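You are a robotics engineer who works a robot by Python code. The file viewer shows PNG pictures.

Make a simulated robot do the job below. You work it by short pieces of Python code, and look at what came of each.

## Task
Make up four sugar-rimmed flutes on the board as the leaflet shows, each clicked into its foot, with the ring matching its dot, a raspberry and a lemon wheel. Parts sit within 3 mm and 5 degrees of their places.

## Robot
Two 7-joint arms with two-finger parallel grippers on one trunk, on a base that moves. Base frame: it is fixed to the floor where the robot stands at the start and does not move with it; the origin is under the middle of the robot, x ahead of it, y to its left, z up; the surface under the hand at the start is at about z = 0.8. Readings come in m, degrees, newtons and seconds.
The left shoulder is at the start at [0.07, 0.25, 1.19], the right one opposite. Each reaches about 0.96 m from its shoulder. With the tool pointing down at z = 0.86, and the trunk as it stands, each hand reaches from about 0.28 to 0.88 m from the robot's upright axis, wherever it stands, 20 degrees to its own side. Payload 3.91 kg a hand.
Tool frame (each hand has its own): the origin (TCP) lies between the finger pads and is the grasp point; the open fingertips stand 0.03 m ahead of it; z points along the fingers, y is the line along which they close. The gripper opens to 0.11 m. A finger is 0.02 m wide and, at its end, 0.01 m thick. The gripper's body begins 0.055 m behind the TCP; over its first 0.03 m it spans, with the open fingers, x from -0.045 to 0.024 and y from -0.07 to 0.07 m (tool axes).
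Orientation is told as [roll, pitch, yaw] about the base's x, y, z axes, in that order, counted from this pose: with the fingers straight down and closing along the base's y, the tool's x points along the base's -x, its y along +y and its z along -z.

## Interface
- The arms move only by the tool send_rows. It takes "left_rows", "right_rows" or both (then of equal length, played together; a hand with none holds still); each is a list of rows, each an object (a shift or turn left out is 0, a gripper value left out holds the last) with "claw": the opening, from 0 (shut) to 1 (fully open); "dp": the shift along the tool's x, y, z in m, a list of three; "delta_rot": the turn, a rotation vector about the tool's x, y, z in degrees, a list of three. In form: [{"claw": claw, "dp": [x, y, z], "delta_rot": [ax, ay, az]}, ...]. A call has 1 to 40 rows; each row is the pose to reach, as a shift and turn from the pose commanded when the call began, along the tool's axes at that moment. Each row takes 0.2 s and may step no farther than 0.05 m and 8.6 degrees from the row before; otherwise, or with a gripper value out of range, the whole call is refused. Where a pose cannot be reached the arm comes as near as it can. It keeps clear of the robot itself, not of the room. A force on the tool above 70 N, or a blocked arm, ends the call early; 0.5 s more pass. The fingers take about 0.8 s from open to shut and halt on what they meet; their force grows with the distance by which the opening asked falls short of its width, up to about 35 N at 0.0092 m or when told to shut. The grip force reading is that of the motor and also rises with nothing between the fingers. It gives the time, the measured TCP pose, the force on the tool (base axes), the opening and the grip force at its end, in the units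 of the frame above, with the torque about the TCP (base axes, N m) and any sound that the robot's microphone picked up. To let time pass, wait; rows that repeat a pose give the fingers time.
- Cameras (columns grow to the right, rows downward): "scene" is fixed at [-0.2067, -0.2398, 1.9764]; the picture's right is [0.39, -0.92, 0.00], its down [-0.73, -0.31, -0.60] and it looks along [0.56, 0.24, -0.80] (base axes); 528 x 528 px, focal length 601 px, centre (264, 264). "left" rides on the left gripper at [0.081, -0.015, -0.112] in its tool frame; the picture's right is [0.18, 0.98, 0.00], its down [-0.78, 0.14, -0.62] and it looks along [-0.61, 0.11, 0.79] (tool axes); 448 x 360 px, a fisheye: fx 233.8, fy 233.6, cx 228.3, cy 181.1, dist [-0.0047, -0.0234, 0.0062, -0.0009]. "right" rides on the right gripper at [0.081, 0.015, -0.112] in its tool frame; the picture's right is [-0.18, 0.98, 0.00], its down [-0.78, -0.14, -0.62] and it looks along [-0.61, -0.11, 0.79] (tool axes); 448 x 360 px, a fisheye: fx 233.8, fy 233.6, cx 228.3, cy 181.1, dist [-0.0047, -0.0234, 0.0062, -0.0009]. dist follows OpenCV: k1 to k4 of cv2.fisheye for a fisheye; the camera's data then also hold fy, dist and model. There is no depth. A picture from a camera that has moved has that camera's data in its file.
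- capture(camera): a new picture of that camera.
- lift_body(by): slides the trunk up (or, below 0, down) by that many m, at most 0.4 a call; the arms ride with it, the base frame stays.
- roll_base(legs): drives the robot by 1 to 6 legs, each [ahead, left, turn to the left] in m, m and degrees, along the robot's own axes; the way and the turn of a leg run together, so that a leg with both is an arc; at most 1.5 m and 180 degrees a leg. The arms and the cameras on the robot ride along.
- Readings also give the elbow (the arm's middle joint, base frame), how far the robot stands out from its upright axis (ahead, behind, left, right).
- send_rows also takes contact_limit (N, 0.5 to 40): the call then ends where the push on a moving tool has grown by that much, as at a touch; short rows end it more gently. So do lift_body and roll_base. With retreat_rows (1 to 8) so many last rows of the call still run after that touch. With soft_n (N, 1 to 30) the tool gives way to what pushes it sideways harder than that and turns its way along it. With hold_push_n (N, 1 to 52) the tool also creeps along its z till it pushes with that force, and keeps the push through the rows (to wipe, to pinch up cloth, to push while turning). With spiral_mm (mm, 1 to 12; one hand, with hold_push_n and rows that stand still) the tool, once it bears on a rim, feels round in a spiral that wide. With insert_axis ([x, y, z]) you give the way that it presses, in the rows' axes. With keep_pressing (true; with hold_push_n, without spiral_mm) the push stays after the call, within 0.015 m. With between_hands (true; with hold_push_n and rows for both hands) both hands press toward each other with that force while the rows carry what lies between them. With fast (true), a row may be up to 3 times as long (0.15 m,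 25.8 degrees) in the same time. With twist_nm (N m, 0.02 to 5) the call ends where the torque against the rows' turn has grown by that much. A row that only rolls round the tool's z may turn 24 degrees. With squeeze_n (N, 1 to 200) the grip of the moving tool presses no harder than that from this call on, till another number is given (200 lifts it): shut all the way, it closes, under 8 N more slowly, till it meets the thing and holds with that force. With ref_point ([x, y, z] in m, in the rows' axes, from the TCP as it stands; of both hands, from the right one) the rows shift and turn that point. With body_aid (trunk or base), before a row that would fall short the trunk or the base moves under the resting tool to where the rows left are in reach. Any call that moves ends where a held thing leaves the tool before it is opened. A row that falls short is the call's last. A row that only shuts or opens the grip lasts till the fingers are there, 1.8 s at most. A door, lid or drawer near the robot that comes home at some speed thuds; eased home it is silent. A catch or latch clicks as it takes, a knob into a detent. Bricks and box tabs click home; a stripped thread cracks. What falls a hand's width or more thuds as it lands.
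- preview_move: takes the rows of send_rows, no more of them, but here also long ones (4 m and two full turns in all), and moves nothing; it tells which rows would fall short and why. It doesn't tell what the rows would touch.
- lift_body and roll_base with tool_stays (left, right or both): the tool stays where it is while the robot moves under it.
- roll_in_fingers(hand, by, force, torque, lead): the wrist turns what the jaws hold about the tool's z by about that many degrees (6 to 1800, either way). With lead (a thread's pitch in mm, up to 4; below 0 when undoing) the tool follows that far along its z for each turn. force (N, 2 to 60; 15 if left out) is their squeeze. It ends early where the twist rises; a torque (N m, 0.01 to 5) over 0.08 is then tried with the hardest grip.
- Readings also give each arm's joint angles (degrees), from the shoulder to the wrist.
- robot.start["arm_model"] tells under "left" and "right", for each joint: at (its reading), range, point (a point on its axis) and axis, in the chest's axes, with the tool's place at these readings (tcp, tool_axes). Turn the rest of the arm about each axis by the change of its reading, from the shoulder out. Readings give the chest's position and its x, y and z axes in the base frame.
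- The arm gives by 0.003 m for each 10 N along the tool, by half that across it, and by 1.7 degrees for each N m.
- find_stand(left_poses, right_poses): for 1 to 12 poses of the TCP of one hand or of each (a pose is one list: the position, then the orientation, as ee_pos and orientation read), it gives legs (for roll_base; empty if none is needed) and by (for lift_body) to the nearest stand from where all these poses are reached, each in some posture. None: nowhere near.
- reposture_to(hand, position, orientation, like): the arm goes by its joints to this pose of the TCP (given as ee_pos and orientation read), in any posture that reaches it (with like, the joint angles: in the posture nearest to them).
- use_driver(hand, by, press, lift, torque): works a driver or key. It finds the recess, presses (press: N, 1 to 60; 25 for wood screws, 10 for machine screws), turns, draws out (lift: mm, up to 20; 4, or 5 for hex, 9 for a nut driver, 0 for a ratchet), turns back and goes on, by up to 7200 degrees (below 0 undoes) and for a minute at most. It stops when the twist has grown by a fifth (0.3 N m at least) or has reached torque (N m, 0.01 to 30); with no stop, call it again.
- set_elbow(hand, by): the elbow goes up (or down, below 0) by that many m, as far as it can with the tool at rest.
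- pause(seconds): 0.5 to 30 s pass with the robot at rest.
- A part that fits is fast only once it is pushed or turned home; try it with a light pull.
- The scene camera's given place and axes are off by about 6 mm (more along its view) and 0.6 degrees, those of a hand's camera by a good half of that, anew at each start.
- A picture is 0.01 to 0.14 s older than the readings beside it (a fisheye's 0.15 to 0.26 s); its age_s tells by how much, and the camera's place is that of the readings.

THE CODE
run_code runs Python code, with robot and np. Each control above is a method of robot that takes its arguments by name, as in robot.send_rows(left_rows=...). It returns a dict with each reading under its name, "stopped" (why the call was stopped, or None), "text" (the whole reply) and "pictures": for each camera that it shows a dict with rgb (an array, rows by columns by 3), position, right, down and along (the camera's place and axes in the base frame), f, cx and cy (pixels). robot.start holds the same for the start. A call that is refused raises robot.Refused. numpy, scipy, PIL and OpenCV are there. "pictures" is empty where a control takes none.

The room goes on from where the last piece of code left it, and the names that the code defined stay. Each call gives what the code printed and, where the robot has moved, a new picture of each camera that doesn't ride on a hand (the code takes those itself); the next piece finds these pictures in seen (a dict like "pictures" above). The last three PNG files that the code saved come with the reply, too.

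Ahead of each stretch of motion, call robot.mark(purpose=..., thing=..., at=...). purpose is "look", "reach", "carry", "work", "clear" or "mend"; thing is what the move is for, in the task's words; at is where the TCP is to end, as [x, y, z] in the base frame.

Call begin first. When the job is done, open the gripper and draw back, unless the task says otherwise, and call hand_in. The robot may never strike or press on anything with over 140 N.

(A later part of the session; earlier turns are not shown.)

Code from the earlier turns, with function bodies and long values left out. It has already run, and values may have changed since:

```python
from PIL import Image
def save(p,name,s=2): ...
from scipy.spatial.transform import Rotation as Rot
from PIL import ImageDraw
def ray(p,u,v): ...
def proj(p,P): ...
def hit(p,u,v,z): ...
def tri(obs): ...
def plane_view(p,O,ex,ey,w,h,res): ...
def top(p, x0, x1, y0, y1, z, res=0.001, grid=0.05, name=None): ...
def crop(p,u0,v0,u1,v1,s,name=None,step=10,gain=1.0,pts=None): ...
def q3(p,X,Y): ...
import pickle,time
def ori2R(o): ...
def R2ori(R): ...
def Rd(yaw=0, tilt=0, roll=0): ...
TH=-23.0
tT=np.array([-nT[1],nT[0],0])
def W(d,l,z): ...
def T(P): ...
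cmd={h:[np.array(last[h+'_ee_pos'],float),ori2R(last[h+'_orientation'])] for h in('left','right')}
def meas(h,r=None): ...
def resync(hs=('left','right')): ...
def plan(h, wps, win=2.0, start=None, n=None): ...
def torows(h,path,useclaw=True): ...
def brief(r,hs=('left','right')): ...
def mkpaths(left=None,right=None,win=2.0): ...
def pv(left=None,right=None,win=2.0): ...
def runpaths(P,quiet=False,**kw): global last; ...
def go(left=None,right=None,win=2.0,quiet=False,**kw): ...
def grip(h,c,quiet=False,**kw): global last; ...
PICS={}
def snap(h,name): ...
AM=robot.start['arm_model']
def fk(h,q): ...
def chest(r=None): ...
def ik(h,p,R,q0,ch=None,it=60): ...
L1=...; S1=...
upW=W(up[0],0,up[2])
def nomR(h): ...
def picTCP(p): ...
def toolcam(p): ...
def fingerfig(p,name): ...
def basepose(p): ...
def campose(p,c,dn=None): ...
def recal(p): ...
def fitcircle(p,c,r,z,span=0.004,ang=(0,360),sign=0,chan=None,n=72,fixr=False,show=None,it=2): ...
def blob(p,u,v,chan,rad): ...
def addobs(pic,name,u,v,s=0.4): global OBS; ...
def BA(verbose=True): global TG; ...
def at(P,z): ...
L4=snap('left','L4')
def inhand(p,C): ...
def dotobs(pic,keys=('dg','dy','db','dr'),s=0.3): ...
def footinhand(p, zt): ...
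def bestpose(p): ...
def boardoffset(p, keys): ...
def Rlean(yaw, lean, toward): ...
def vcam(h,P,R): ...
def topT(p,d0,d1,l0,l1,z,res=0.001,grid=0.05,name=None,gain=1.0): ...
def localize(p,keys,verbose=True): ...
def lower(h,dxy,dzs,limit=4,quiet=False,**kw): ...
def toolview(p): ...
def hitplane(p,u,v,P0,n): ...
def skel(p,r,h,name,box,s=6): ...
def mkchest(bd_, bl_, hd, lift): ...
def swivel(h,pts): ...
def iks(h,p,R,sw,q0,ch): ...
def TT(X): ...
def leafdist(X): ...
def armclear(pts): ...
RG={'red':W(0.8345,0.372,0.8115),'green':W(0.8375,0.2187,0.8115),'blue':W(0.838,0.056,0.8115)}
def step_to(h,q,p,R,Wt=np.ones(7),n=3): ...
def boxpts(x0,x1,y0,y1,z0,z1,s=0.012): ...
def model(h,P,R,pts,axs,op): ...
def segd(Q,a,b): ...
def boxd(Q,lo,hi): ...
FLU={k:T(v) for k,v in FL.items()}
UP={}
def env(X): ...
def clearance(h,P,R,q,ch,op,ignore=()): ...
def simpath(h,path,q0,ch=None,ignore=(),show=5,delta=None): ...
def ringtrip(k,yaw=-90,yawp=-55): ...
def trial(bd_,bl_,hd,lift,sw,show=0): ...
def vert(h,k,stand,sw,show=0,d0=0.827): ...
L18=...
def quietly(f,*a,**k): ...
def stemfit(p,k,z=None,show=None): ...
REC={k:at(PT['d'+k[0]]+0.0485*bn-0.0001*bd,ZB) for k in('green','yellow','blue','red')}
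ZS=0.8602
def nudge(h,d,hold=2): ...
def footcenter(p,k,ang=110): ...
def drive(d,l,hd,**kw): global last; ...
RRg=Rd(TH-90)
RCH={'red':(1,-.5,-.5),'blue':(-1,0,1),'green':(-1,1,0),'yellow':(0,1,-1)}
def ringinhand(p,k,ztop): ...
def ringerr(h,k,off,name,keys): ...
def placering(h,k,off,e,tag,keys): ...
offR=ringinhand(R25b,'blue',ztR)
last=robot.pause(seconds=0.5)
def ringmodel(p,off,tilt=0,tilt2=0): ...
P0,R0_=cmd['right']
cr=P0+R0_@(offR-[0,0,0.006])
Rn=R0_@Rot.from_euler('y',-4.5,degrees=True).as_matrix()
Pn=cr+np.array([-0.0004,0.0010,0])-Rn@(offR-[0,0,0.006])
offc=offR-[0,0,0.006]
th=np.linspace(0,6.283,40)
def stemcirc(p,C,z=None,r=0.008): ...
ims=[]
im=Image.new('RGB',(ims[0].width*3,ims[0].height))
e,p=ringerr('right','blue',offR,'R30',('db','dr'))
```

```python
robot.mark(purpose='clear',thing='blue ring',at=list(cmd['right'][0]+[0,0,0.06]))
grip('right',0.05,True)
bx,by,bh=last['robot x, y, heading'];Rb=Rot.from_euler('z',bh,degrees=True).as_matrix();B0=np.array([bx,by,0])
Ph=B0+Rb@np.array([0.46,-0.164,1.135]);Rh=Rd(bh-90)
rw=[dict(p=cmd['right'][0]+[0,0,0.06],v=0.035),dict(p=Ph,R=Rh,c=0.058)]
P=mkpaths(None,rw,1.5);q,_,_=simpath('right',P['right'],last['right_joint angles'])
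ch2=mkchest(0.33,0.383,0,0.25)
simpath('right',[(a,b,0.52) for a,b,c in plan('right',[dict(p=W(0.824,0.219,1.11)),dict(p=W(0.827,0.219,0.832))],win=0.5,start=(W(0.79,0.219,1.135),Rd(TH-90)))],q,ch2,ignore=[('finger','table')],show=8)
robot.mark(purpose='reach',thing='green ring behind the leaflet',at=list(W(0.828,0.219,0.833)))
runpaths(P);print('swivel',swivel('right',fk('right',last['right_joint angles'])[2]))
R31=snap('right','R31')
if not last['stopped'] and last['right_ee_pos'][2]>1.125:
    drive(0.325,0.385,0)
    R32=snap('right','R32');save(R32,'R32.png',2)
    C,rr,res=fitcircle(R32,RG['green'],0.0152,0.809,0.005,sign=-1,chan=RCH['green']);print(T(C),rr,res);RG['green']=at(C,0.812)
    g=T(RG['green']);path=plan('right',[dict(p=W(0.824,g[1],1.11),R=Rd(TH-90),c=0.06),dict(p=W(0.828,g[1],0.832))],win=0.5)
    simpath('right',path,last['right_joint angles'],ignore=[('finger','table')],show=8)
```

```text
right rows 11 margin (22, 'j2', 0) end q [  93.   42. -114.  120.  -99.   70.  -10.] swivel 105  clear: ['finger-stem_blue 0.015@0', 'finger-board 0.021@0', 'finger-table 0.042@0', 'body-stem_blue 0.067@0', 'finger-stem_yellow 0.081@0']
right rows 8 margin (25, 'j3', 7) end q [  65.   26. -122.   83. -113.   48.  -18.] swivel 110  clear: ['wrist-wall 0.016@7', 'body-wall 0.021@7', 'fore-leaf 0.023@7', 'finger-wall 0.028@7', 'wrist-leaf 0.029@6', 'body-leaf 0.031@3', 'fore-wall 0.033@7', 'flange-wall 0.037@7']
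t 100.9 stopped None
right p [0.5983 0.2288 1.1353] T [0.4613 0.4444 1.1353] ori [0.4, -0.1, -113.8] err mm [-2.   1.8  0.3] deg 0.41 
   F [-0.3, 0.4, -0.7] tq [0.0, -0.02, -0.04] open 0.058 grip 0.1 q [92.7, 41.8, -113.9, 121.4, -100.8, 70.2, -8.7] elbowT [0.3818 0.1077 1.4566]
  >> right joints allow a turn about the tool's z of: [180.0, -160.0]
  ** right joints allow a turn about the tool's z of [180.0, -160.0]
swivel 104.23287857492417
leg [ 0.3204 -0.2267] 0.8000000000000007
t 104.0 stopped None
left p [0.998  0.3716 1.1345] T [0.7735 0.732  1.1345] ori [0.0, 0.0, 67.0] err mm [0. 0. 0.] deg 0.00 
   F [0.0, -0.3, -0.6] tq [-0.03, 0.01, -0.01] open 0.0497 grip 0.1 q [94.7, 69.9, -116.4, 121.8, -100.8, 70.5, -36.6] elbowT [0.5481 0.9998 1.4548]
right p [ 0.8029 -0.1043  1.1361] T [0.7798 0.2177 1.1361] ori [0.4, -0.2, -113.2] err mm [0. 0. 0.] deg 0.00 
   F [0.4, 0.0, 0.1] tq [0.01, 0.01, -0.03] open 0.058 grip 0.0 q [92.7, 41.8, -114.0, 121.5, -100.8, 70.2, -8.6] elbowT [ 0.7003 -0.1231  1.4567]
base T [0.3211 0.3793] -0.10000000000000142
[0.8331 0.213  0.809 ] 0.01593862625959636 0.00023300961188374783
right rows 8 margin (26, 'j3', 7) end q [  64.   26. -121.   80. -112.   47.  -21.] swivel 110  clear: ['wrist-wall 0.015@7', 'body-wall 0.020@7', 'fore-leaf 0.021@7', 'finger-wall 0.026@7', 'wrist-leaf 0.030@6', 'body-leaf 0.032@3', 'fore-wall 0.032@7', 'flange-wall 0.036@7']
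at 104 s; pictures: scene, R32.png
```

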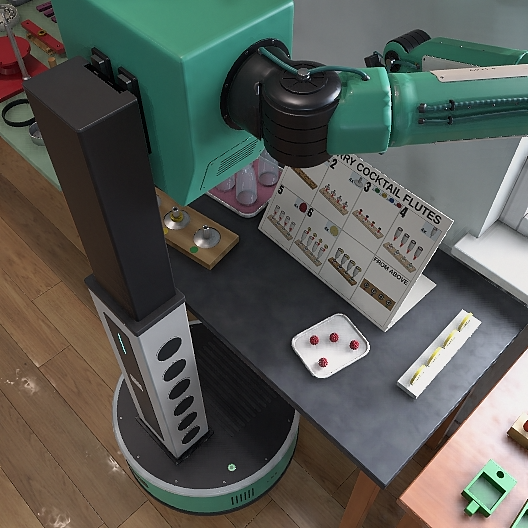

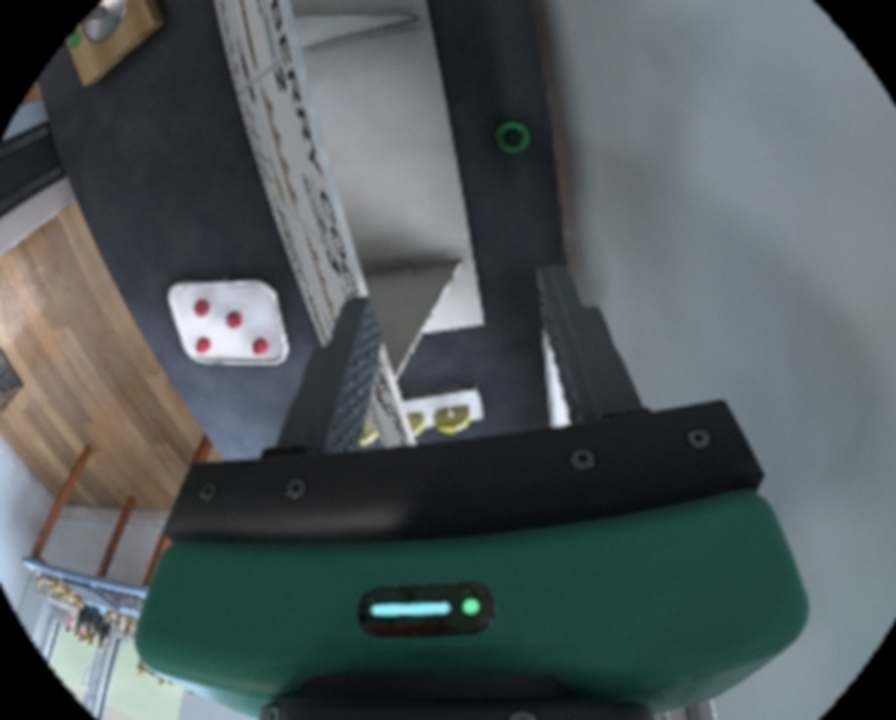

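```python
cmd['right'][0]=R32['bp'][0].copy();g=T(RG['green'])
rw=[dict(p=W(0.824,g[1],1.115),R=RRg,c=0.058,v=0.028),dict(p=W(0.825,g[1],0.90),v=0.036),dict(p=W(0.827,g[1],0.86),v=0.02),dict(t=1.0)]
r=pv(right=rw,win=1.4)
if 'short' not in r['text']:
    robot.mark(purpose='reach',thing='green ring',at=list(W(0.828,g[1],0.833)))
    go(right=rw,win=1.4)
    R33=snap('right','R33');C,rr,res=fitcircle(R33,RG['green'],0.0152,0.809,0.005,sign=-1,chan=RCH['green']);print(T(C),rr,res,T(R33['bp'][0]));g=T(C)
    crop(R33,130,60,330,220,4,'c2.png',gain=1.4)
    if not last['stopped'] and abs(g[0]-0.835)<0.004 and abs(g[1]-0.214)<0.004:
        cmd['right'][0]=R33['bp'][0].copy();tr=W(0.828,g[1]-0.0003,0.8325)
        go(right=[dict(p=tr,v=0.005),dict(t=0.7)],win=0.5,contact_limit=5)
        if not last['stopped']:
            grip('right',0,squeeze_n=20)
            R34=snap('right','R34');ztR=R34['bp'][0][2]-0.812;offR=ringinhand(R34,'green',ztR);print(offR)
            crop(R34,195,110,262,185,10,'c1.png',gain=2.2,pts=ringmodel(R34,offR))
```

```text
rows 13 every row is in reach
t 106.7 stopped None
right p [ 0.8437 -0.1259  0.8586] T [0.8258 0.2138 0.8586] ori [-0.3, -0.1, -113.2] err mm [-0.8  1.2 -1.4] deg 0.37 
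   F [0.1, 0.4, -0.3] tq [-0.02, 0.01, 0.0] open 0.058 grip 0.0 q [66.4, 28.3, -119.9, 85.1, -113.0, 49.5, -18.7] elbowT [ 0.7179 -0.0442  1.2967]
  >> right joints allow a turn about the tool's z of: [230.0, -160.0]
  ** right joints allow a turn about the tool's z of [230.0, -160.0]
[0.8364 0.2163 0.809 ] 0.015657714046758232 0.00037680499719074557 [0.826  0.2134 0.8581]
t 108.3 stopped None
right p [ 0.8464 -0.1263  0.832 ] T [0.8285 0.2145 0.832 ] ori [-0.2, -0.1, -113.2] err mm [-0.2 -1.6 -0.5] deg 0.30 
   F [-0.2, 0.1, -0.6] tq [0.02, 0.0, 0.01] open 0.058 grip 0.1 q [63.8, 26.4, -119.8, 80.5, -112.8, 47.7, -20.3] elbowT [ 0.7154 -0.0319  1.2785]
  >> right joints allow a turn about the tool's z of: [230.0, -160.0]
  ** right joints allow a turn about the tool's z of [230.0, -160.0]
t 110.2 stopped None
right p [ 0.8472 -0.1259  0.8335] T [0.829  0.2151 0.8335] ori [-0.1, -0.3, -113.3] err mm [ 0.6 -1.2  1. ] deg 0.44 
   F [0.1, 0.1, 0.3] tq [0.01, -0.03, 0.01] open 0.03 grip 16.6 q [63.9, 26.2, -119.8, 80.6, -113.2, 48.0, -19.9] elbowT [ 0.7148 -0.0322  1.2816]
  >> right joints allow a turn about the tool's z of: [230.0, -160.0]
  ** left_mean force [0.06, 0.01, -0.19]
  ** right_mean force [0.11, 0.06, 0.21]
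  ** right joints allow a turn about the tool's z of [230.0, -160.0]
ring in hand [-0.0016  0.0002  0.0214] [-0.0019 -0.0004  0.0329] [-0.0011 -0.0005  0.0214] 0.0086
[-0.0018 -0.0001  0.0331]
at 110 s; pictures: scene, c2.png, c1.png
```

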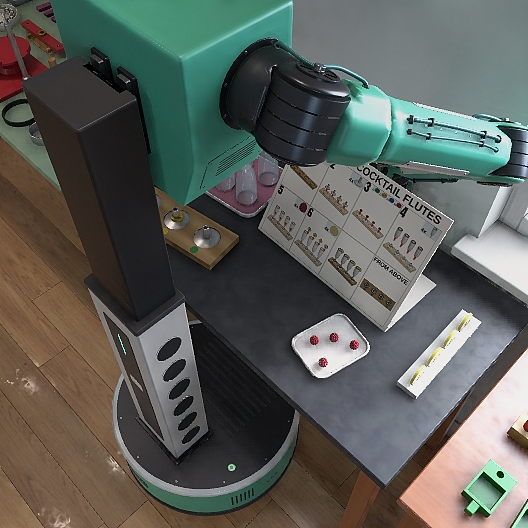

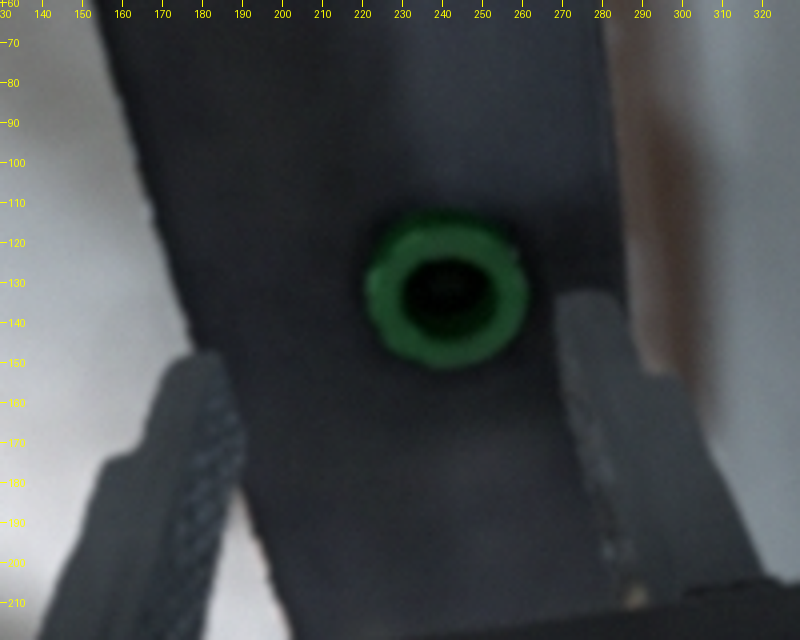

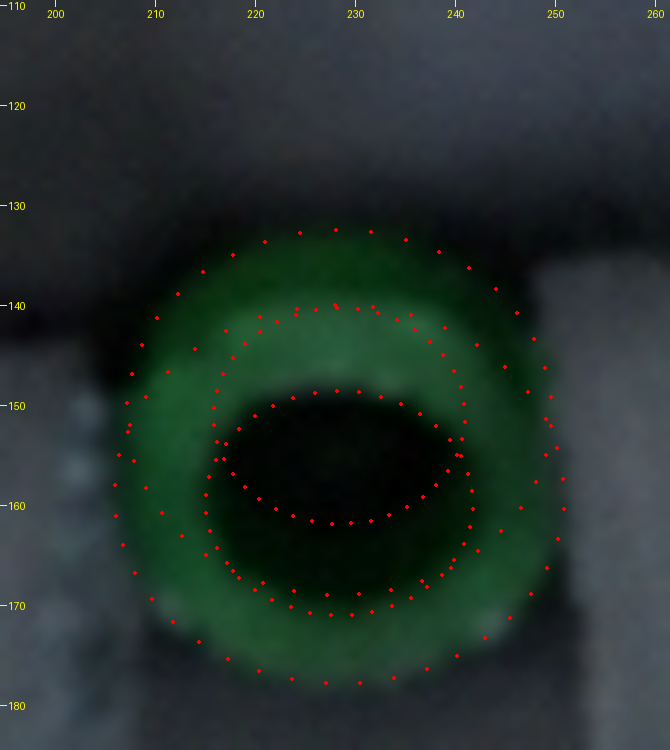

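```python
def axisview(p,C,z0=0.79,z1=0.98,w=0.045,res=0.00022,gain=1.3):
    v=at(C,0)-at(p['position'],0);v/=np.linalg.norm(v);ex=np.array([v[1],-v[0],0])
    im=plane_view(p,at(C,z1)-w*ex,ex,[0,0,-1],int(2*w/res),int((z1-z0)/res),res);im=Image.fromarray(np.clip(im*gain,0,255).astype(np.uint8));d=ImageDraw.Draw(im)
    for z in np.arange(np.ceil(z0*100)/100,z1,0.01):
        y=(z1-z)/res;d.text((0,y-5),'%.2f'%z,fill=(255,255,0))
        for x in np.arange(-0.03,0.031,0.01): u=(x+w)/res;d.ellipse([u-1,y-1,u+1,y+1],fill=(0,255,255))
    return im
def hcat(ims,name):
    im=Image.new('RGB',(sum(a.width for a in ims),max(a.height for a in ims)));x=0
    for a in ims: im.paste(a,(x,0));x+=a.width
    im.save(name)
FLW={k:W(v[0],v[1],0.808) for k,v in FLU.items()}
hcat([axisview(S1,FLW['f3']),axisview(L4,FLW['f1']),axisview(L18,FLW['f1']),axisview(PICS['L12'],FLW['f1'])],'c1.png')
im=plane_view(L1,W(0.587,0.22,0.8)+0.095*upW,-tT,-upW,1100,800,0.0001);Image.fromarray(im).save('c2.png')
```

```text
at 110 s; pictures: c1.png, c2.png
```

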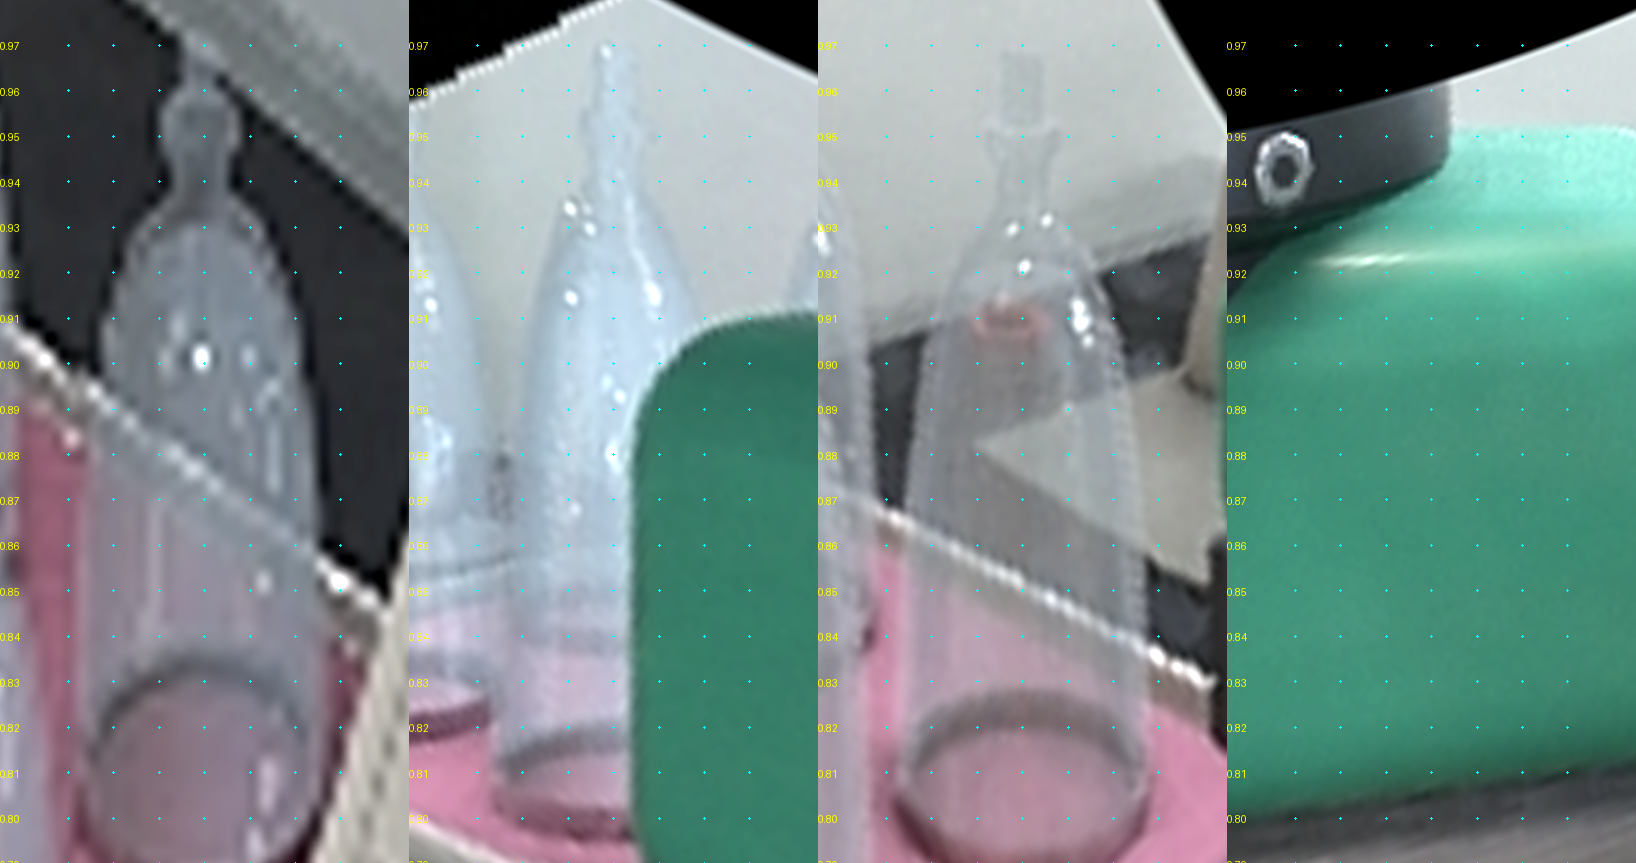

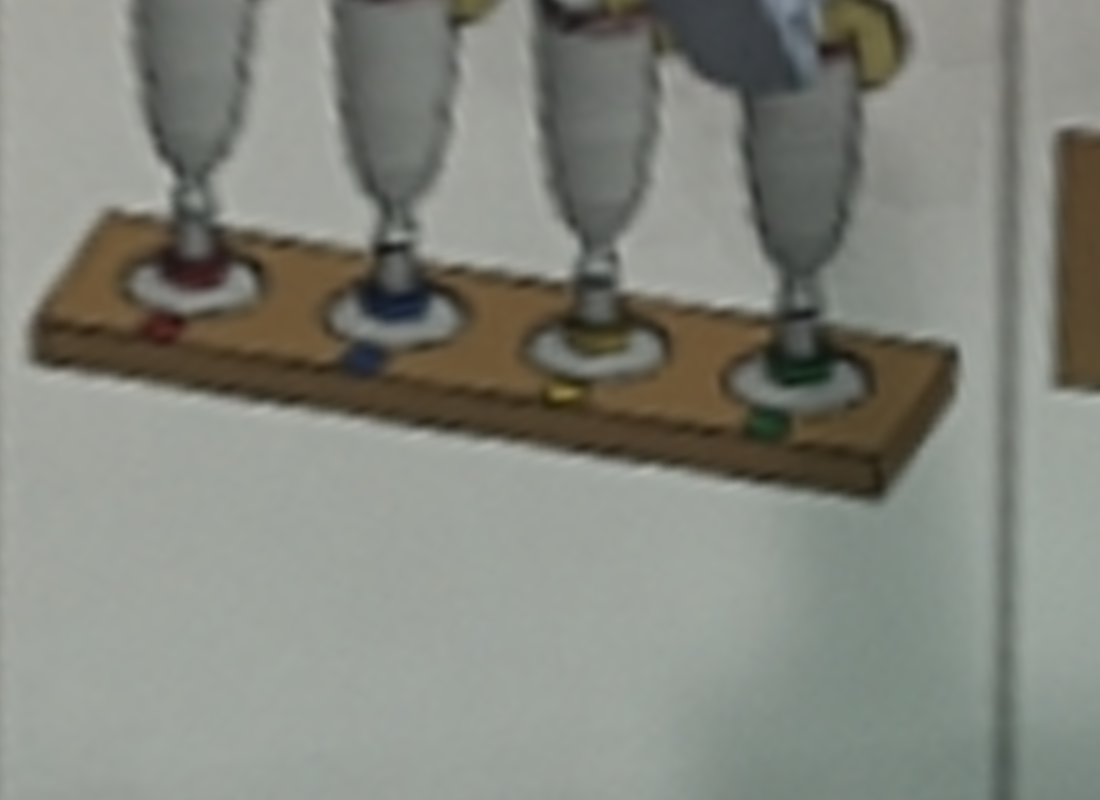

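```python
ALPHA=9;ZG=0.861;GT=np.array([0,0,0.012])
def Rf(hT,s):
    # s=0: pick attitude (camera up, nose down), s=1: place attitude (camera down, nose up)
    return Rd(TH+hT,90-ALPHA+2*ALPHA*s,ROLLDIR*180*(1-s))
def fp(G,R): return dict(p=np.array(G)-R@GT,R=R)
FLW={k:W(v[0],v[1],ZG) for k,v in FLU.items()}
ORDER=[('f2','green',-50,-15),('f1','yellow',-55,-15),('f4','blue',-55,-15),('f3','red',-58,-15)]
def cyc(f,k,hp,hq):
    Rp=Rf(hp,0);Rq=Rf(hq,1);G=FLW[f];g=T(G);c=T(REC[k]);Gq=at(REC[k],0.8602+0.952-ZG)
    pre=[fp(G-0.085*Rp[:,2]+[0,0,0.02],Rp),fp(G-0.05*Rp[:,2],Rp),fp(G,Rp)]
    mid=W(0.55,max(c[1]+0.04,0.68),1.06)
    carry=[fp(G+[0,0,0.04],Rp),fp((G+[0,0,0.15])*0.6+0.4*mid,Rf(hp+5,0.08)),fp(mid,Rf((hp+hq)/2,0.5)),fp(at(REC[k],1.04)+W(0.02,0.015,0),Rf(hq-3,0.92)),fp(Gq+[0,0,0.05],Rq),fp(Gq,Rq)]
    back=[fp(Gq-0.06*W(np.cos(np.radians(hq)),np.sin(np.radians(hq)),0),Rq),fp(W(c[0]-0.06,c[1]+0.09,1.03),Rf(hq-8,0.8)),fp(W(0.44,0.80,1.03),Rf(-35,0.4)),fp(W(0.55,0.74,0.94),Rf(-50,0.0))]
    return pre,carry,back
def simflutes(stand,q0,show=0):
    global FLU,UP
    F0=dict(FLU);U0=dict(UP);ch=mkchest(*stand);q=q0;out=[];st=None
    try:
        for f,k,hp,hq in ORDER:
            pre,carry,back=cyc(f,k,hp,hq)
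            if st is None: st=(pre[0]['p'],pre[0]['R'])
            FLU.pop(f);path=plan('left',pre+carry+(back if k!='red' else back[:1]),win=1.2,start=st);st=path[-1][:2]
            if not show: path=path[::2]+path[-1:]
            qs=[];qq=q
            for P_,R_,_ in path: qq=step_to('left',qq,ch[1].T@(P_-ch[0]),ch[1].T@R_);qs.append(qq)
            q,best,m=simpath('left',[(a,b,0.6) for a,b,c in path],q,ch,show=show);UP[k]=1.01
            w=min([(v[0],kk) for kk,v in best.items() if kk[0] in('fore','upper','wrist')]);out.append((m[:2],round(abs(np.array(qs)[:,5]).min()),round(float(w[0]),3),w[1][0][0]+'-'+w[1][1]))
    finally: FLU=F0;UP=U0
    return out
t0=time.time()
for stand in[(0.0,0.6,0,0.0),(0.0,0.6,0,0.12),(-0.06,0.55,0,0.05)]:
  ch=mkchest(*stand)
  for sw in(45,75):
    ROLLDIR=1;pre=cyc(*ORDER[0])[0];q,e_,mar,pts,axs=iks('left',pre[0]['p'],pre[0]['R'],sw,[50,40,-50,90,-90,-40,0.],ch)
    for br in(0,1):
        qq=q.copy()
        if br: qq[4]+=180;qq[5]*=-1;qq[6]+=180
        qq[4]=(qq[4]+180)%360-180;qq[6]=(qq[6]+180)%360-180
        ROLLDIR=-1 if qq[6]<0 else 1
        print(stand,sw,np.round(qq),ROLLDIR,simflutes(stand,qq))
print(time.time()-t0)
```

```text
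(0.0, 0.6, 0, 0.0) 45 [  15.   33.  -36.  111. -123.   22.  -20.] -1 [((-80, 'j5'), 7, -0.044, 'u-gtable'), ((-71, 'j5'), 8, 0.022, 'f-stem_red'), ((-89, 'j5'), 7, 0.024, 'u-gtable'), ((-92, 'j5'), 37, 0.054, 'w-table')]
(0.0, 0.6, 0, 0.0) 45 [ 15.  33. -36. 111.  57. -22. 160.] 1 [((-85, 'j7'), 3, -0.027, 'f-gtable'), ((-75, 'j7'), 36, -0.02, 'f-stem_red'), ((-89, 'j7'), 46, -0.033, 'f-gtable'), ((-106, 'j7'), 42, -0.033, 'f-stem_red')]
(0.0, 0.6, 0, 0.0) 75 [  40.   48.  -71.  111.  -21.  -11. -104.] -1 [((-66, 'j7'), 10, 0.014, 'w-stem_red'), ((-37, 'j3'), 25, 0.037, 'w-board'), ((-51, 'j3'), 50, 0.054, 'w-gleaf'), ((-54, 'j3'), 61, 0.022, 'f-up_blue')]
(0.0, 0.6, 0, 0.0) 75 [ 40.  48. -71. 111. 159.  11.  76.] 1 [((-15, 'j5'), 2, 0.014, 'w-stem_red'), ((-29, 'j7'), 5, 0.021, 'u-gtable'), ((-81, 'j7'), 4, 0.04, 'f-gtable'), ((-48, 'j7'), 1, 0.037, 'w-table')]
(0.0, 0.6, 0, 0.12) 45 [ 11.  30. -40.  96.  96. -14. 113.] 1 [((-51, 'j7'), 15, 0.02, 'f-stem_red'), ((-63, 'j7'), 29, 0.009, 'f-stem_red'), ((-76, 'j7'), 42, 0.04, 'f-stem_red'), ((-86, 'j7'), 45, 0.001, 'f-up_blue')]
(0.0, 0.6, 0, 0.12) 45 [ 11.  30. -40.  96. -84.  14. -67.] -1 [((-126, 'j5'), 3, 0.019, 'f-stem_red'), ((-108, 'j5'), 2, 0.033, 'f-stem_red'), ((-109, 'j5'), 2, 0.043, 'w-table'), ((-304, 'j5'), 3, 0.05, 'w-table')]
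(0.0, 0.6, 0, 0.12) 75 [  33.   42.  -74.   96. -101.  -10.  -31.] -1 [((-112, 'j5'), 2, 0.03, 'w-stem_red'), ((-214, 'j5'), 2, 0.029, 'w-stem_blue'), ((-287, 'j5'), 2, 0.043, 'w-table'), ((-310, 'j5'), 12, 0.05, 'w-table')]
(0.0, 0.6, 0, 0.12) 75 [ 33.  42. -74.  96.  79.  10. 149.] 1 [((-163, 'j7'), 1, 0.029, 'w-stem_red'), ((-289, 'j7'), 4, 0.021, 'f-stem_red'), ((-271, 'j7'), 5, 0.053, 'w-table'), ((-271, 'j7'), 33, 0.015, 'f-up_blue')]
(-0.06, 0.55, 0, 0.05) 45 [ 17.  31. -32.  96.  91. -24. 124.] 1 [((-91, 'j7'), 2, 0.008, 'f-stem_red'), ((-86, 'j7'), 36, -0.0, 'f-stem_red'), ((-101, 'j7'), 44, 0.023, 'f-gtable'), ((-113, 'j7'), 46, -0.0, 'f-up_blue')]
(-0.06, 0.55, 0, 0.05) 45 [ 17.  31. -32.  96. -89.  24. -56.] -1 [((-87, 'j5'), 0, 0.006, 'f-stem_red'), ((-141, 'j5'), 5, 0.028, 'w-stem_blue'), ((-273, 'j5'), 1, 0.049, 'w-table'), ((-276, 'j5'), 0, 0.037, 'w-table')]
(-0.06, 0.55, 0, 0.05) 75 [  38.   45.  -66.   96. -176.   -4.   49.] 1 [((-29, 'j5'), 1, 0.012, 'w-stem_red'), ((-54, 'j5'), 2, 0.025, 'f-stem_red'), ((-86, 'j5'), 1, 0.04, 'w-table'), ((-95, 'j5'), 1, 0.024, 'f-stem_red')]
(-0.06, 0.55, 0, 0.05) 75 [  38.   45.  -66.   96.    4.    4. -131.] -1 [((-83, 'j7'), 5, 0.012, 'w-stem_red'), ((-87, 'j5'), 0, 0.034, 'w-stem_blue'), ((-119, 'j5'), 1, 0.042, 'w-table'), ((-243, 'j5'), 1, 0.046, 'w-table')]
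9.70080828666687
at 110 s; pictures: none, as the robot has not moved
```

```python
AX={h:np.array([np.array(a)/np.linalg.norm(a) for a in AM[h]['axis']]) for h in AM};PTS={h:np.array(AM[h]['point']) for h in AM}
KK={h:np.array([[[0,-a[2],a[1]],[a[2],0,-a[0]],[-a[1],a[0],0]] for a in AX[h]]) for h in AM}
TA={h:(np.array(AM[h]['tcp']),np.array(AM[h]['tool_axes']).T,np.array(AM[h]['at'])) for h in AM}
def fk(h,q):
    d=np.radians(np.asarray(q)-TA[h][2]);K=KK[h];Rs=np.eye(3)+np.sin(d)[:,None,None]*K+(1-np.cos(d))[:,None,None]*(K@K)
    R=np.eye(3);t=np.zeros(3);pts=np.empty((7,3));axs=np.empty((7,3))
    for i in range(7):
        c=PTS[h][i];pts[i]=R@c+t;axs[i]=R@AX[h][i];R2=R@Rs[i];t=pts[i]-R2@c;R=R2
    return R@TA[h][0]+t,R@TA[h][1],pts,axs
def rvec(M):
    v=0.5*np.array([M[2,1]-M[1,2],M[0,2]-M[2,0],M[1,0]-M[0,1]]);s=np.linalg.norm(v);return v*(np.arctan2(s,(np.trace(M)-1)/2)/s if s>1e-9 else 1)
def step_to(h,q,p,R,n=3):
    q=np.array(q,float)
    for k in range(n):
        pp,RR,pts,axs=fk(h,q);e=np.r_[p-pp,rvec(R@RR.T)];J=np.vstack([np.cross(axs,pp-pts).T,axs.T])
        q+=np.degrees(J.T@np.linalg.solve(J@J.T+1e-5*np.eye(6),e))
    return q
def seqpath(hp,hq):
    out=[];st=None
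    for f,k,_,_ in ORDER:
        pre,carry,back=cyc(f,k,hp,hq)
        if st is None: st=(pre[0]['p'],pre[0]['R'])
        path=plan('left',pre+carry+(back if k!='red' else back[:1]),win=1.2,start=st);st=path[-1][:2];out+=path[::2]
    return out
PATHS={}
for rd in(1,-1):
    ROLLDIR=rd
    for hp in(-35,-55):
        for hq in(-20,10): PATHS[rd,hp,hq]=seqpath(hp,hq)
rng=np.random.default_rng(0);res=[];t0=time.time();rg=np.array(AM['left']['range'])
while time.time()-t0<50:
    stand=(rng.choice([-0.08,-0.03,0.03]),rng.choice([0.4,0.5,0.6,0.7]),rng.choice([-15,0,15]),rng.choice([0.1,0.2,0.3]));sw=rng.choice([40,60,80,100]);hp=rng.choice([-35,-55]);hq=rng.choice([-20,10]);ch=mkchest(*stand)
    P_,R_,_=PATHS[1,hp,hq][0];q,e_,mar,pts,axs=iks('left',P_,R_,sw,[30,40,-70,90,-90,-30,0.],ch)
    if e_>0.001: continue
    for br in(0,1):
        qq=q.copy()
        if br: qq[4]+=180;qq[5]*=-1;qq[6]+=180
        qq[4]=(qq[4]+180)%360-180;qq[6]=(qq[6]+180)%360-180;rd=-1 if qq[6]<0 else 1;q0=qq.copy();m=99;j6=99
        for P_,R_,_ in PATHS[rd,hp,hq]:
            qq=step_to('left',qq,ch[1].T@(P_-ch[0]),ch[1].T@R_,2);mar=np.minimum(qq-rg[:,0],rg[:,1]-qq);j6=min(j6,abs(qq[5]))
            if mar.min()<m: m=mar.min();mj=mar.argmin()+1
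            if m<-5 or j6<8: break
        else: res.append((round(min(m,j6*0.8),1),round(m),int(mj),round(j6),[float(x) for x in stand],int(sw),int(hp),int(hq),rd,np.round(q0).tolist(),np.round(qq).tolist()))
for x in sorted(res,reverse=True)[:16]: print(x)
```

```text
at 110 s; pictures: none, as the robot has not moved
```

```python
def trace(stand,sw,hp,hq,br,n=26):
    ch=mkchest(*stand);P_,R_,_=PATHS[1,hp,hq][0];q,e_,mar,pts,axs=iks('left',P_,R_,sw,[30,40,-70,90,-90,-30,0.],ch)
    if (q[5]>0)!=br: q[4]+=180;q[5]*=-1;q[6]+=180
    q[4]=(q[4]+180)%360-180;q[6]=(q[6]+180)%360-180;rd=-1 if q[6]<0 else 1;print(stand,sw,hp,hq,e_,rd)
    for i,(P_,R_,_) in enumerate(PATHS[rd,hp,hq][:n*2]):
        q=step_to('left',q,ch[1].T@(P_-ch[0]),ch[1].T@R_,3)
        if i%3==0: print('  ',i,np.round(T(P_),2),np.round(q),round(swivel('left',fk('left',q)[2])))
trace((0,0.6,0,0.25),85,-55,-20,0,20)
trace((0,0.5,0,0.25),85,-35,10,0,20)
```

```text
(0, 0.6, 0, 0.25) 85 -55 -20 2.8147092257798572e-05 1
   0 [0.59 0.67 0.89] [  37.   29.  -87.   66. -140.  -30.    9.] 85
   3 [0.59 0.64 1.03] [  28.   34.  -63.   93. -125.   -4.    2.] 62
   6 [0.56 0.67 1.05] [  18.   36.  -56.  100. -105.  -11.   22.] 58
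   9 [0.53 0.64 1.05] [  7.  29. -49. 104. -92. -16.  44.] 41
   12 [0.49 0.53 1.04] [  4.  13. -56.  96. -97. -32.  80.] 17
   15 [0.41 0.51 0.95] [   1.    9.  -66.   83. -111.  -51.  117.] 9
   18 [0.4  0.62 1.03] [  -7.   27.  -54.  109. -103.  -30.   65.] 22
   21 [0.42 0.76 1.03] [  -8.   48.  -47.  113. -110.  -25.   44.] 68
   24 [0.48 0.78 0.99] [   5.   49.  -54.  101. -134.  -22.   31.] 78
   27 [0.54 0.75 0.94] [  20.   43.  -64.   87. -156.  -19.   16.] 77
   30 [0.6  0.58 0.88] [  31.   17.  -74.   58. -160.  -23.   19.] 63
   33 [0.6  0.6  1.03] [  24.   27.  -58.   91. -150.    1.   23.] 51
   36 [0.56 0.65 1.05] [  11.   30.  -46.   99. -131.   -3.   42.] 45
   39 [0.52 0.67 1.05] [  -0.   26.  -39.  105. -112.   -8.   60.] 34
(0, 0.5, 0, 0.25) 85 -35 10 3.9530891397256555e-05 -1
   0 [0.57 0.65 0.89] [  29.   37.  -82.   77. -103.  -32.  -26.] 85
   3 [0.59 0.64 1.03] [ 21.  42. -60. 100. -63. -21. -90.] 66
   6 [0.56 0.67 1.05] [  27.   47.  -74.  108.  -58.  -45. -134.] 76
   9 [0.53 0.64 1.06] [  28.   42.  -81.  110.  -61.  -65. -181.] 69
   12 [0.49 0.54 1.04] [  28.   22.  -88.  100.  -65.  -88. -231.] 50
   15 [0.42 0.48 0.95] [  22.    8.  -95.   77.  -73. -100. -250.] 40
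   18 [0.4  0.59 1.03] [  23.   31.  -96.  110.  -73.  -92. -218.] 49
   21 [0.42 0.72 1.03] [  29.   60.  -97.  118.  -75.  -61. -157.] 104
   24 [0.45 0.79 1.01] [  37.   68. -100.  105. -105.  -46.  -78.] 123
   27 [0.53 0.76 0.96] [  48.   56. -108.   88. -116.  -41.  -16.] 119
   30 [0.55 0.65 0.91] [ 39.  42. -98.  83. -98. -36. -25.] 99
   33 [0.62 0.55 0.95] [ 36.  30. -83.  81. -75. -30. -58.] 74
   36 [0.57 0.63 1.04] [  39.   44.  -87.  105.  -54.  -47. -114.] 81
   39 [0.54 0.68 1.06] [  41.   49.  -95.  110.  -61.  -64. -153.] 89
at 110 s; pictures: none, as the robot has not moved
```

```python
for rd in(1,-1):
    ROLLDIR=rd
    for hp in(-30,-42,-55):
        for hq in(-20,0,15): PATHS[rd,hp,hq]=seqpath(hp,hq)
res=[];t0=time.time();cnt=0
while time.time()-t0<50:
    stand=(rng.choice([-0.08,-0.03,0.03]),rng.choice([0.4,0.5,0.6,0.7]),rng.choice([-15,0,15]),rng.choice([0.0,0.12,0.25,0.3]));sw=rng.choice([40,60,80,100]);hp=rng.choice([-30,-42,-55]);hq=rng.choice([-20,0,15]);ch=mkchest(*stand)
    P_,R_,_=PATHS[1,hp,hq][0];q,e_,mar,pts,axs=iks('left',P_,R_,sw,[30,40,-70,90,-90,-30,0.],ch)
    if e_>0.001: continue
    cnt+=1
    for br,rd in((0,1),(0,-1),(1,1),(1,-1)):
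        qq=q.copy()
        if br: qq[4]+=180;qq[5]*=-1;qq[6]+=180
        qq[4]=(qq[4]+180)%360-180;qq[6]=(qq[6]+180)%360-180;q0=qq.copy();m=99;j6=99
        for P_,R_,_ in PATHS[rd,hp,hq]:
            qq=step_to('left',qq,ch[1].T@(P_-ch[0]),ch[1].T@R_,2);mar=np.minimum(qq-rg[:,0],rg[:,1]-qq);j6=min(j6,abs(qq[5]))
            if mar.min()<m: m=mar.min();mj=mar.argmin()+1
            if m<-5 or j6<8: break
        else: res.append((round(float(min(m,j6*0.8)),1),round(m),int(mj),round(j6),[float(x) for x in stand],int(sw),int(hp),int(hq),rd,np.round(q0).tolist(),np.round(qq).tolist()))
print(cnt,len(res))
for x in sorted(res,reverse=True)[:22]: print(x)
```

```text
1030 54
(15.9, 16, 1, 20, [0.03, 0.5, -15.0, 0.3], 40, -55, -20, 1, [-7.0, 19.0, -1.0, 67.0, -54.0, 49.0, -121.0], [-40.0, 2.0, 20.0, 87.0, -20.0, 57.0, 28.0])
(14.5, 15, 1, 23, [0.03, 0.4, -15.0, 0.3], 40, -42, -20, 1, [-14.0, 16.0, 12.0, 69.0, -54.0, 48.0, -121.0], [-43.0, 12.0, 22.0, 79.0, -10.0, 64.0, 30.0])
(14.2, 21, 7, 18, [0.03, 0.4, 0.0, 0.25], 100, -55, -20, 1, [29.0, 45.0, -77.0, 65.0, 18.0, 44.0, -151.0], [-0.0, 65.0, -76.0, 91.0, 68.0, 76.0, -19.0])
(14.1, 14, 1, 22, [0.03, 0.4, -15.0, 0.3], 60, -55, 0, 1, [-8.0, 29.0, -4.0, 60.0, -40.0, 56.0, -126.0], [-43.0, 5.0, 18.0, 86.0, 9.0, 52.0, 9.0])
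(12.2, 12, 6, 15, [-0.08, 0.7, -15.0, 0.12], 100, -30, 15, 1, [60.0, 33.0, -112.0, 93.0, -42.0, -61.0, -56.0], [-25.0, 1.0, -26.0, 113.0, -111.0, -55.0, 96.0])
(11.8, 12, 6, 31, [0.03, 0.6, -15.0, 0.3], 60, -30, 0, -1, [6.0, 31.0, -59.0, 77.0, 82.0, 39.0, 136.0], [0.0, 39.0, -86.0, 90.0, 93.0, 103.0, -52.0])
(11.6, 12, 1, 23, [0.03, 0.4, -15.0, 0.3], 100, -55, 15, 1, [2.0, 47.0, -45.0, 60.0, 10.0, 50.0, -151.0], [-45.0, 16.0, -4.0, 89.0, 52.0, 64.0, -27.0])
(10.9, 11, 2, 16, [0.03, 0.4, -15.0, 0.25], 60, -55, 0, 1, [-13.0, 31.0, 0.0, 72.0, -44.0, 51.0, -118.0], [-45.0, -2.0, 25.0, 96.0, -2.0, 46.0, 19.0])
(10.8, 14, 1, 13, [0.03, 0.5, -15.0, 0.3], 60, -55, -20, 1, [-5.0, 30.0, -19.0, 67.0, -29.0, 41.0, -133.0], [-42.0, 31.0, -14.0, 87.0, 32.0, 61.0, -8.0])
(10.7, 11, 1, 23, [0.03, 0.4, -15.0, 0.3], 80, -55, -20, 1, [-5.0, 39.0, -23.0, 60.0, -16.0, 51.0, -138.0], [-40.0, 46.0, -25.0, 79.0, 48.0, 74.0, -7.0])
(10.7, 11, 1, 13, [0.03, 0.4, -15.0, 0.3], 60, -42, 0, 1, [-14.0, 27.0, -4.0, 69.0, -29.0, 40.0, -134.0], [-45.0, 15.0, 7.0, 86.0, 27.0, 56.0, -3.0])
(10.2, 10, 1, 20, [-0.03, 0.4, -15.0, 0.25], 100, -55, 0, 1, [11.0, 51.0, -51.0, 63.0, 13.0, 46.0, -147.0], [-44.0, 33.0, -7.0, 95.0, 56.0, 57.0, -23.0])
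(9.7, 16, 1, 12, [-0.03, 0.4, -15.0, 0.3], 80, -42, 0, 1, [-1.0, 39.0, -31.0, 61.0, 6.0, 39.0, -151.0], [-39.0, 26.0, -4.0, 85.0, 45.0, 57.0, -14.0])
(9.7, 15, 1, 12, [0.03, 0.5, -15.0, 0.3], 80, -55, 0, 1, [1.0, 39.0, -39.0, 67.0, 1.0, 39.0, -150.0], [-41.0, 22.0, -15.0, 90.0, 48.0, 63.0, -27.0])
(9.5, 23, 1, 12, [-0.08, 0.4, -15.0, 0.25], 40, -42, -20, 1, [-2.0, 24.0, 5.0, 65.0, -53.0, 42.0, -114.0], [-35.0, 13.0, 27.0, 86.0, -19.0, 51.0, 42.0])
(9.5, 10, 1, 12, [0.03, 0.4, -15.0, 0.3], 80, -42, 0, 1, [-11.0, 37.0, -22.0, 69.0, 2.0, 37.0, -152.0], [-45.0, 27.0, -7.0, 86.0, 47.0, 64.0, -15.0])
(8.9, 15, 2, 11, [-0.03, 0.5, -15.0, 0.25], 40, -55, -20, 1, [-2.0, 23.0, -3.0, 69.0, -56.0, 46.0, -112.0], [-34.0, -6.0, 31.0, 96.0, -41.0, 53.0, 48.0])
(8.0, 8, 1, 19, [-0.03, 0.4, -15.0, 0.25], 80, -55, -20, 1, [1.0, 44.0, -27.0, 63.0, -14.0, 46.0, -132.0], [-42.0, 51.0, -19.0, 88.0, 52.0, 66.0, -8.0])
(7.9, 16, 7, 10, [0.03, 0.4, 0.0, 0.3], 80, -42, -20, 1, [13.0, 37.0, -54.0, 62.0, 12.0, 36.0, -156.0], [-17.0, 54.0, -51.0, 80.0, 52.0, 71.0, -9.0])
(7.9, 16, 7, 10, [0.03, 0.4, 0.0, 0.3], 80, -42, -20, 1, [13.0, 37.0, -54.0, 62.0, 12.0, 36.0, -156.0], [-17.0, 54.0, -51.0, 80.0, 52.0, 71.0, -9.0])
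(7.7, 16, 7, 10, [0.03, 0.4, 0.0, 0.3], 80, -42, 15, 1, [13.0, 37.0, -54.0, 63.0, 12.0, 36.0, -156.0], [-34.0, 12.0, -3.0, 88.0, 34.0, 48.0, -20.0])
(7.3, 19, 2, 9, [0.03, 0.5, 0.0, 0.25], 40, -55, -20, 1, [5.0, 22.0, -23.0, 70.0, -54.0, 42.0, -113.0], [-35.0, 1.0, 16.0, 97.0, -41.0, 51.0, 45.0])
at 110 s; pictures: none, as the robot has not moved
```

```python
FLU0={k:v.copy() for k,v in FLU.items()}
def hv(a): return W(np.cos(np.radians(a)),np.sin(np.radians(a)),0)
def cyc(f,k,hp,hq):
    Rp=Rf(hp,0);Rq=Rf(hq,1);G=FLW[f];g=T(G);c=T(REC[k]);Gq=at(REC[k],0.8602+0.952-ZG)
    pre=[fp(G-0.075*Rp[:,2]+[0,0,0.03],Rp),fp(G-0.05*Rp[:,2],Rp),fp(G,Rp)]
    mid=W(0.54,max(c[1]+0.05,0.70),1.03)
    carry=[fp(G+[0,0,0.035],Rp),fp(G-0.06*hv(hp)+[0,0,0.12],Rf(hp,0.05)),fp(mid,Rf((hp+hq)/2,0.55)),fp(at(REC[k],1.02)+W(0.01,0.015,0),Rf(hq,0.95)),fp(Gq+[0,0,0.04],Rq),fp(Gq,Rq)]
    back=[fp(Gq-0.055*hv(hq),Rq),fp(W(c[0]-0.045,c[1]+0.10,1.0),Rf(hq,0.95)),fp(W(0.50,max(c[1]+0.125,0.73),1.02),Rf((hp+hq)/2,0.55)),fp(W(0.56,0.73,0.98),Rf(hp,0.05))]
    return pre,carry,back
def seq(hp,hq):
    out=[];st=None
    for f,k,_,_ in ORDER:
        pre,carry,back=cyc(f,k,hp,hq)
        if st is None: st=(pre[0]['p'],pre[0]['R'])
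        for nm,w in(('pre',pre),('carry',carry),('back',back if k!='red' else back[:1])):
            path=plan('left',w,win=1.2,start=st);st=path[-1][:2];out.append((f,k,nm,path))
    return out
SEQ={}
for rd in(1,-1):
    ROLLDIR=rd
    for hp in(-38,-48,-58):
        for hq in(-22,-8,8): SEQ[rd,hp,hq]=seq(hp,hq)
res=[];t0=time.time();cnt=0
while time.time()-t0<80:
    stand=(rng.choice([-0.1,-0.04,0.02]),rng.choice([0.45,0.55,0.65,0.75,0.85]),rng.choice([-30,-15,0,10]),rng.choice([0.1,0.18,0.25,0.3]));sw=rng.choice([45,60,75,90,105]);hp=rng.choice([-38,-48,-58]);hq=rng.choice([-22,-8,8]);ch=mkchest(*stand)
    if np.hypot(stand[0]-0.34,stand[1]-0.87)<0.36: continue
    P_,R_,_=SEQ[1,hp,hq][0][3][0];q,e_,mar,pts,axs=iks('left',P_,R_,sw,[30,40,-70,90,-90,-30,0.],ch)
    if e_>0.001: continue
    cnt+=1
    for br in(0,1):
        qq=q.copy()
        if br: qq[4]+=180;qq[5]*=-1;qq[6]+=180
        qq[4]=(qq[4]+180)%360-180;qq[6]=(qq[6]+180)%360-180;q0=qq.copy();m=99;j6=99;rd=1 if qq[6]<0 else -1
        for P_,R_,_ in [x for s in SEQ[rd,hp,hq] for x in s[3][1::2]]:
            qq=step_to('left',qq,ch[1].T@(P_-ch[0]),ch[1].T@R_,2);mar=np.minimum(qq-rg[:,0],rg[:,1]-qq);j6=min(j6,abs(qq[5]))
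            if mar.min()<m: m=mar.min();mj=mar.argmin()+1
            if m<5 or j6<12: break
        else: res.append((round(float(min(m,j6*0.8)),1),round(m),int(mj),round(j6),[float(x) for x in stand],int(sw),int(hp),int(hq),rd,np.round(q0).tolist(),np.round(qq).tolist()))
print(cnt,len(res))
res=sorted(res,reverse=True)
for x in res[:25]: print(x)
```

```text
1666 150
(22.3, 27, 4, 28, [-0.04, 0.65, -30.0, 0.3], 105, -38, -22, 1, [26.0, 44.0, -89.0, 75.0, -78.0, -56.0, -34.0], [-20.0, 44.0, -55.0, 90.0, -105.0, -82.0, 140.0])
(21.7, 22, 4, 28, [-0.04, 0.75, -30.0, 0.3], 105, -58, -8, 1, [34.0, 38.0, -94.0, 64.0, -100.0, -44.0, -15.0], [-7.0, 31.0, -66.0, 88.0, -92.0, -93.0, 123.0])
(21.7, 22, 4, 28, [-0.04, 0.75, -30.0, 0.3], 105, -58, -8, 1, [34.0, 38.0, -94.0, 64.0, -100.0, -44.0, -15.0], [-7.0, 31.0, -66.0, 88.0, -92.0, -93.0, 123.0])
(21.7, 22, 4, 28, [-0.04, 0.75, -30.0, 0.3], 105, -58, -22, 1, [34.0, 38.0, -94.0, 64.0, -100.0, -44.0, -15.0], [-3.0, 39.0, -75.0, 89.0, -94.0, -88.0, 130.0])
(20.3, 20, 4, 28, [0.02, 0.45, -15.0, 0.3], 90, -58, 8, 1, [4.0, 44.0, -43.0, 62.0, 2.0, 46.0, -147.0], [-40.0, 24.0, -15.0, 89.0, 57.0, 66.0, -31.0])
(20.3, 20, 4, 28, [0.02, 0.45, -15.0, 0.3], 90, -58, 8, 1, [4.0, 44.0, -43.0, 62.0, 2.0, 46.0, -147.0], [-40.0, 24.0, -15.0, 89.0, 57.0, 66.0, -31.0])
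(19.9, 24, 6, 25, [0.02, 0.65, -30.0, 0.3], 105, -58, -22, 1, [14.0, 48.0, -73.0, 75.0, -117.0, -42.0, -13.0], [-20.0, 44.0, -65.0, 90.0, -104.0, -91.0, 137.0])
(19.9, 23, 6, 25, [-0.04, 0.65, -30.0, 0.25], 105, -38, -8, 1, [28.0, 49.0, -90.0, 86.0, -73.0, -56.0, -41.0], [-32.0, 34.0, -37.0, 101.0, -106.0, -77.0, 128.0])
(18.9, 27, 6, 24, [0.02, 0.55, -15.0, 0.3], 105, -38, -8, 1, [27.0, 43.0, -93.0, 77.0, -90.0, -51.0, -30.0], [-15.0, 45.0, -66.0, 90.0, -101.0, -88.0, 138.0])
(18.2, 20, 4, 23, [-0.04, 0.45, 0.0, 0.18], 105, -58, -22, 1, [49.0, 44.0, -96.0, 69.0, 30.0, 39.0, -150.0], [13.0, 68.0, -81.0, 103.0, 75.0, 66.0, -26.0])
(18.0, 18, 4, 28, [-0.04, 0.45, -15.0, 0.25], 105, -58, -8, 1, [22.0, 52.0, -68.0, 64.0, 24.0, 45.0, -153.0], [-31.0, 53.0, -38.0, 96.0, 74.0, 74.0, -31.0])
(18.0, 18, 4, 28, [-0.04, 0.45, -15.0, 0.25], 105, -58, -22, 1, [22.0, 52.0, -68.0, 64.0, 24.0, 45.0, -153.0], [-15.0, 64.0, -62.0, 91.0, 74.0, 81.0, -22.0])
(18.0, 18, 4, 25, [-0.04, 0.45, -15.0, 0.25], 75, -58, -22, 1, [5.0, 42.0, -30.0, 64.0, -18.0, 44.0, -129.0], [-41.0, 44.0, -14.0, 91.0, 44.0, 58.0, -8.0])
(18.0, 18, 4, 25, [-0.04, 0.45, -15.0, 0.25], 75, -58, -22, 1, [5.0, 42.0, -30.0, 64.0, -18.0, 44.0, -129.0], [-41.0, 44.0, -14.0, 91.0, 44.0, 58.0, -8.0])
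(17.9, 20, 4, 22, [-0.04, 0.45, 0.0, 0.18], 105, -58, -8, 1, [49.0, 44.0, -96.0, 69.0, 30.0, 39.0, -150.0], [-19.0, 56.0, -41.0, 107.0, 75.0, 56.0, -38.0])
(17.6, 20, 6, 22, [0.02, 0.55, -15.0, 0.3], 105, -48, 8, 1, [24.0, 44.0, -86.0, 73.0, -112.0, -43.0, -14.0], [-18.0, 36.0, -58.0, 90.0, -97.0, -92.0, 130.0])
(17.0, 22, 4, 21, [-0.04, 0.75, -30.0, 0.3], 90, -58, -22, 1, [24.0, 38.0, -75.0, 64.0, -115.0, -36.0, -11.0], [-9.0, 37.0, -65.0, 89.0, -99.0, -83.0, 130.0])
(16.9, 28, 7, 21, [-0.04, 0.55, -30.0, 0.3], 105, -38, -8, 1, [4.0, 49.0, -61.0, 76.0, -100.0, -46.0, -24.0], [-33.0, 41.0, -40.0, 89.0, -103.0, -85.0, 143.0])
(16.9, 20, 6, 21, [0.02, 0.55, -30.0, 0.3], 105, -38, 8, 1, [-4.0, 49.0, -56.0, 82.0, -101.0, -48.0, -29.0], [-38.0, 28.0, -33.0, 91.0, -104.0, -91.0, 135.0])
(16.9, 19, 7, 21, [-0.04, 0.45, -15.0, 0.18], 105, -58, -22, 1, [22.0, 60.0, -66.0, 79.0, 27.0, 37.0, -153.0], [-24.0, 73.0, -53.0, 105.0, 76.0, 80.0, -26.0])
(16.6, 20, 1, 21, [0.02, 0.45, -15.0, 0.3], 60, -48, -22, 1, [-10.0, 29.0, -12.0, 70.0, -28.0, 39.0, -133.0], [-41.0, 39.0, -18.0, 83.0, 38.0, 66.0, -6.0])
(16.6, 17, 6, 24, [0.02, 0.55, -15.0, 0.3], 105, -38, 8, 1, [27.0, 43.0, -93.0, 77.0, -90.0, -51.0, -30.0], [-18.0, 36.0, -57.0, 90.0, -97.0, -92.0, 130.0])
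(16.4, 19, 7, 21, [0.02, 0.45, 10.0, 0.18], 105, -58, -8, 1, [54.0, 38.0, -104.0, 73.0, 32.0, 37.0, -153.0], [-10.0, 56.0, -53.0, 109.0, 72.0, 54.0, -38.0])
(16.3, 18, 4, 20, [0.02, 0.55, -15.0, 0.3], 60, -58, -22, 1, [0.0, 31.0, -28.0, 67.0, -24.0, 37.0, -135.0], [-38.0, 31.0, -21.0, 88.0, 36.0, 59.0, -14.0])
(16.2, 16, 4, 23, [-0.04, 0.55, -30.0, 0.3], 75, -58, -8, 1, [-8.0, 37.0, -18.0, 65.0, -9.0, 40.0, -142.0], [-44.0, 19.0, -8.0, 89.0, 49.0, 63.0, -25.0])
at 110 s; pictures: none, as the robot has not moved
```

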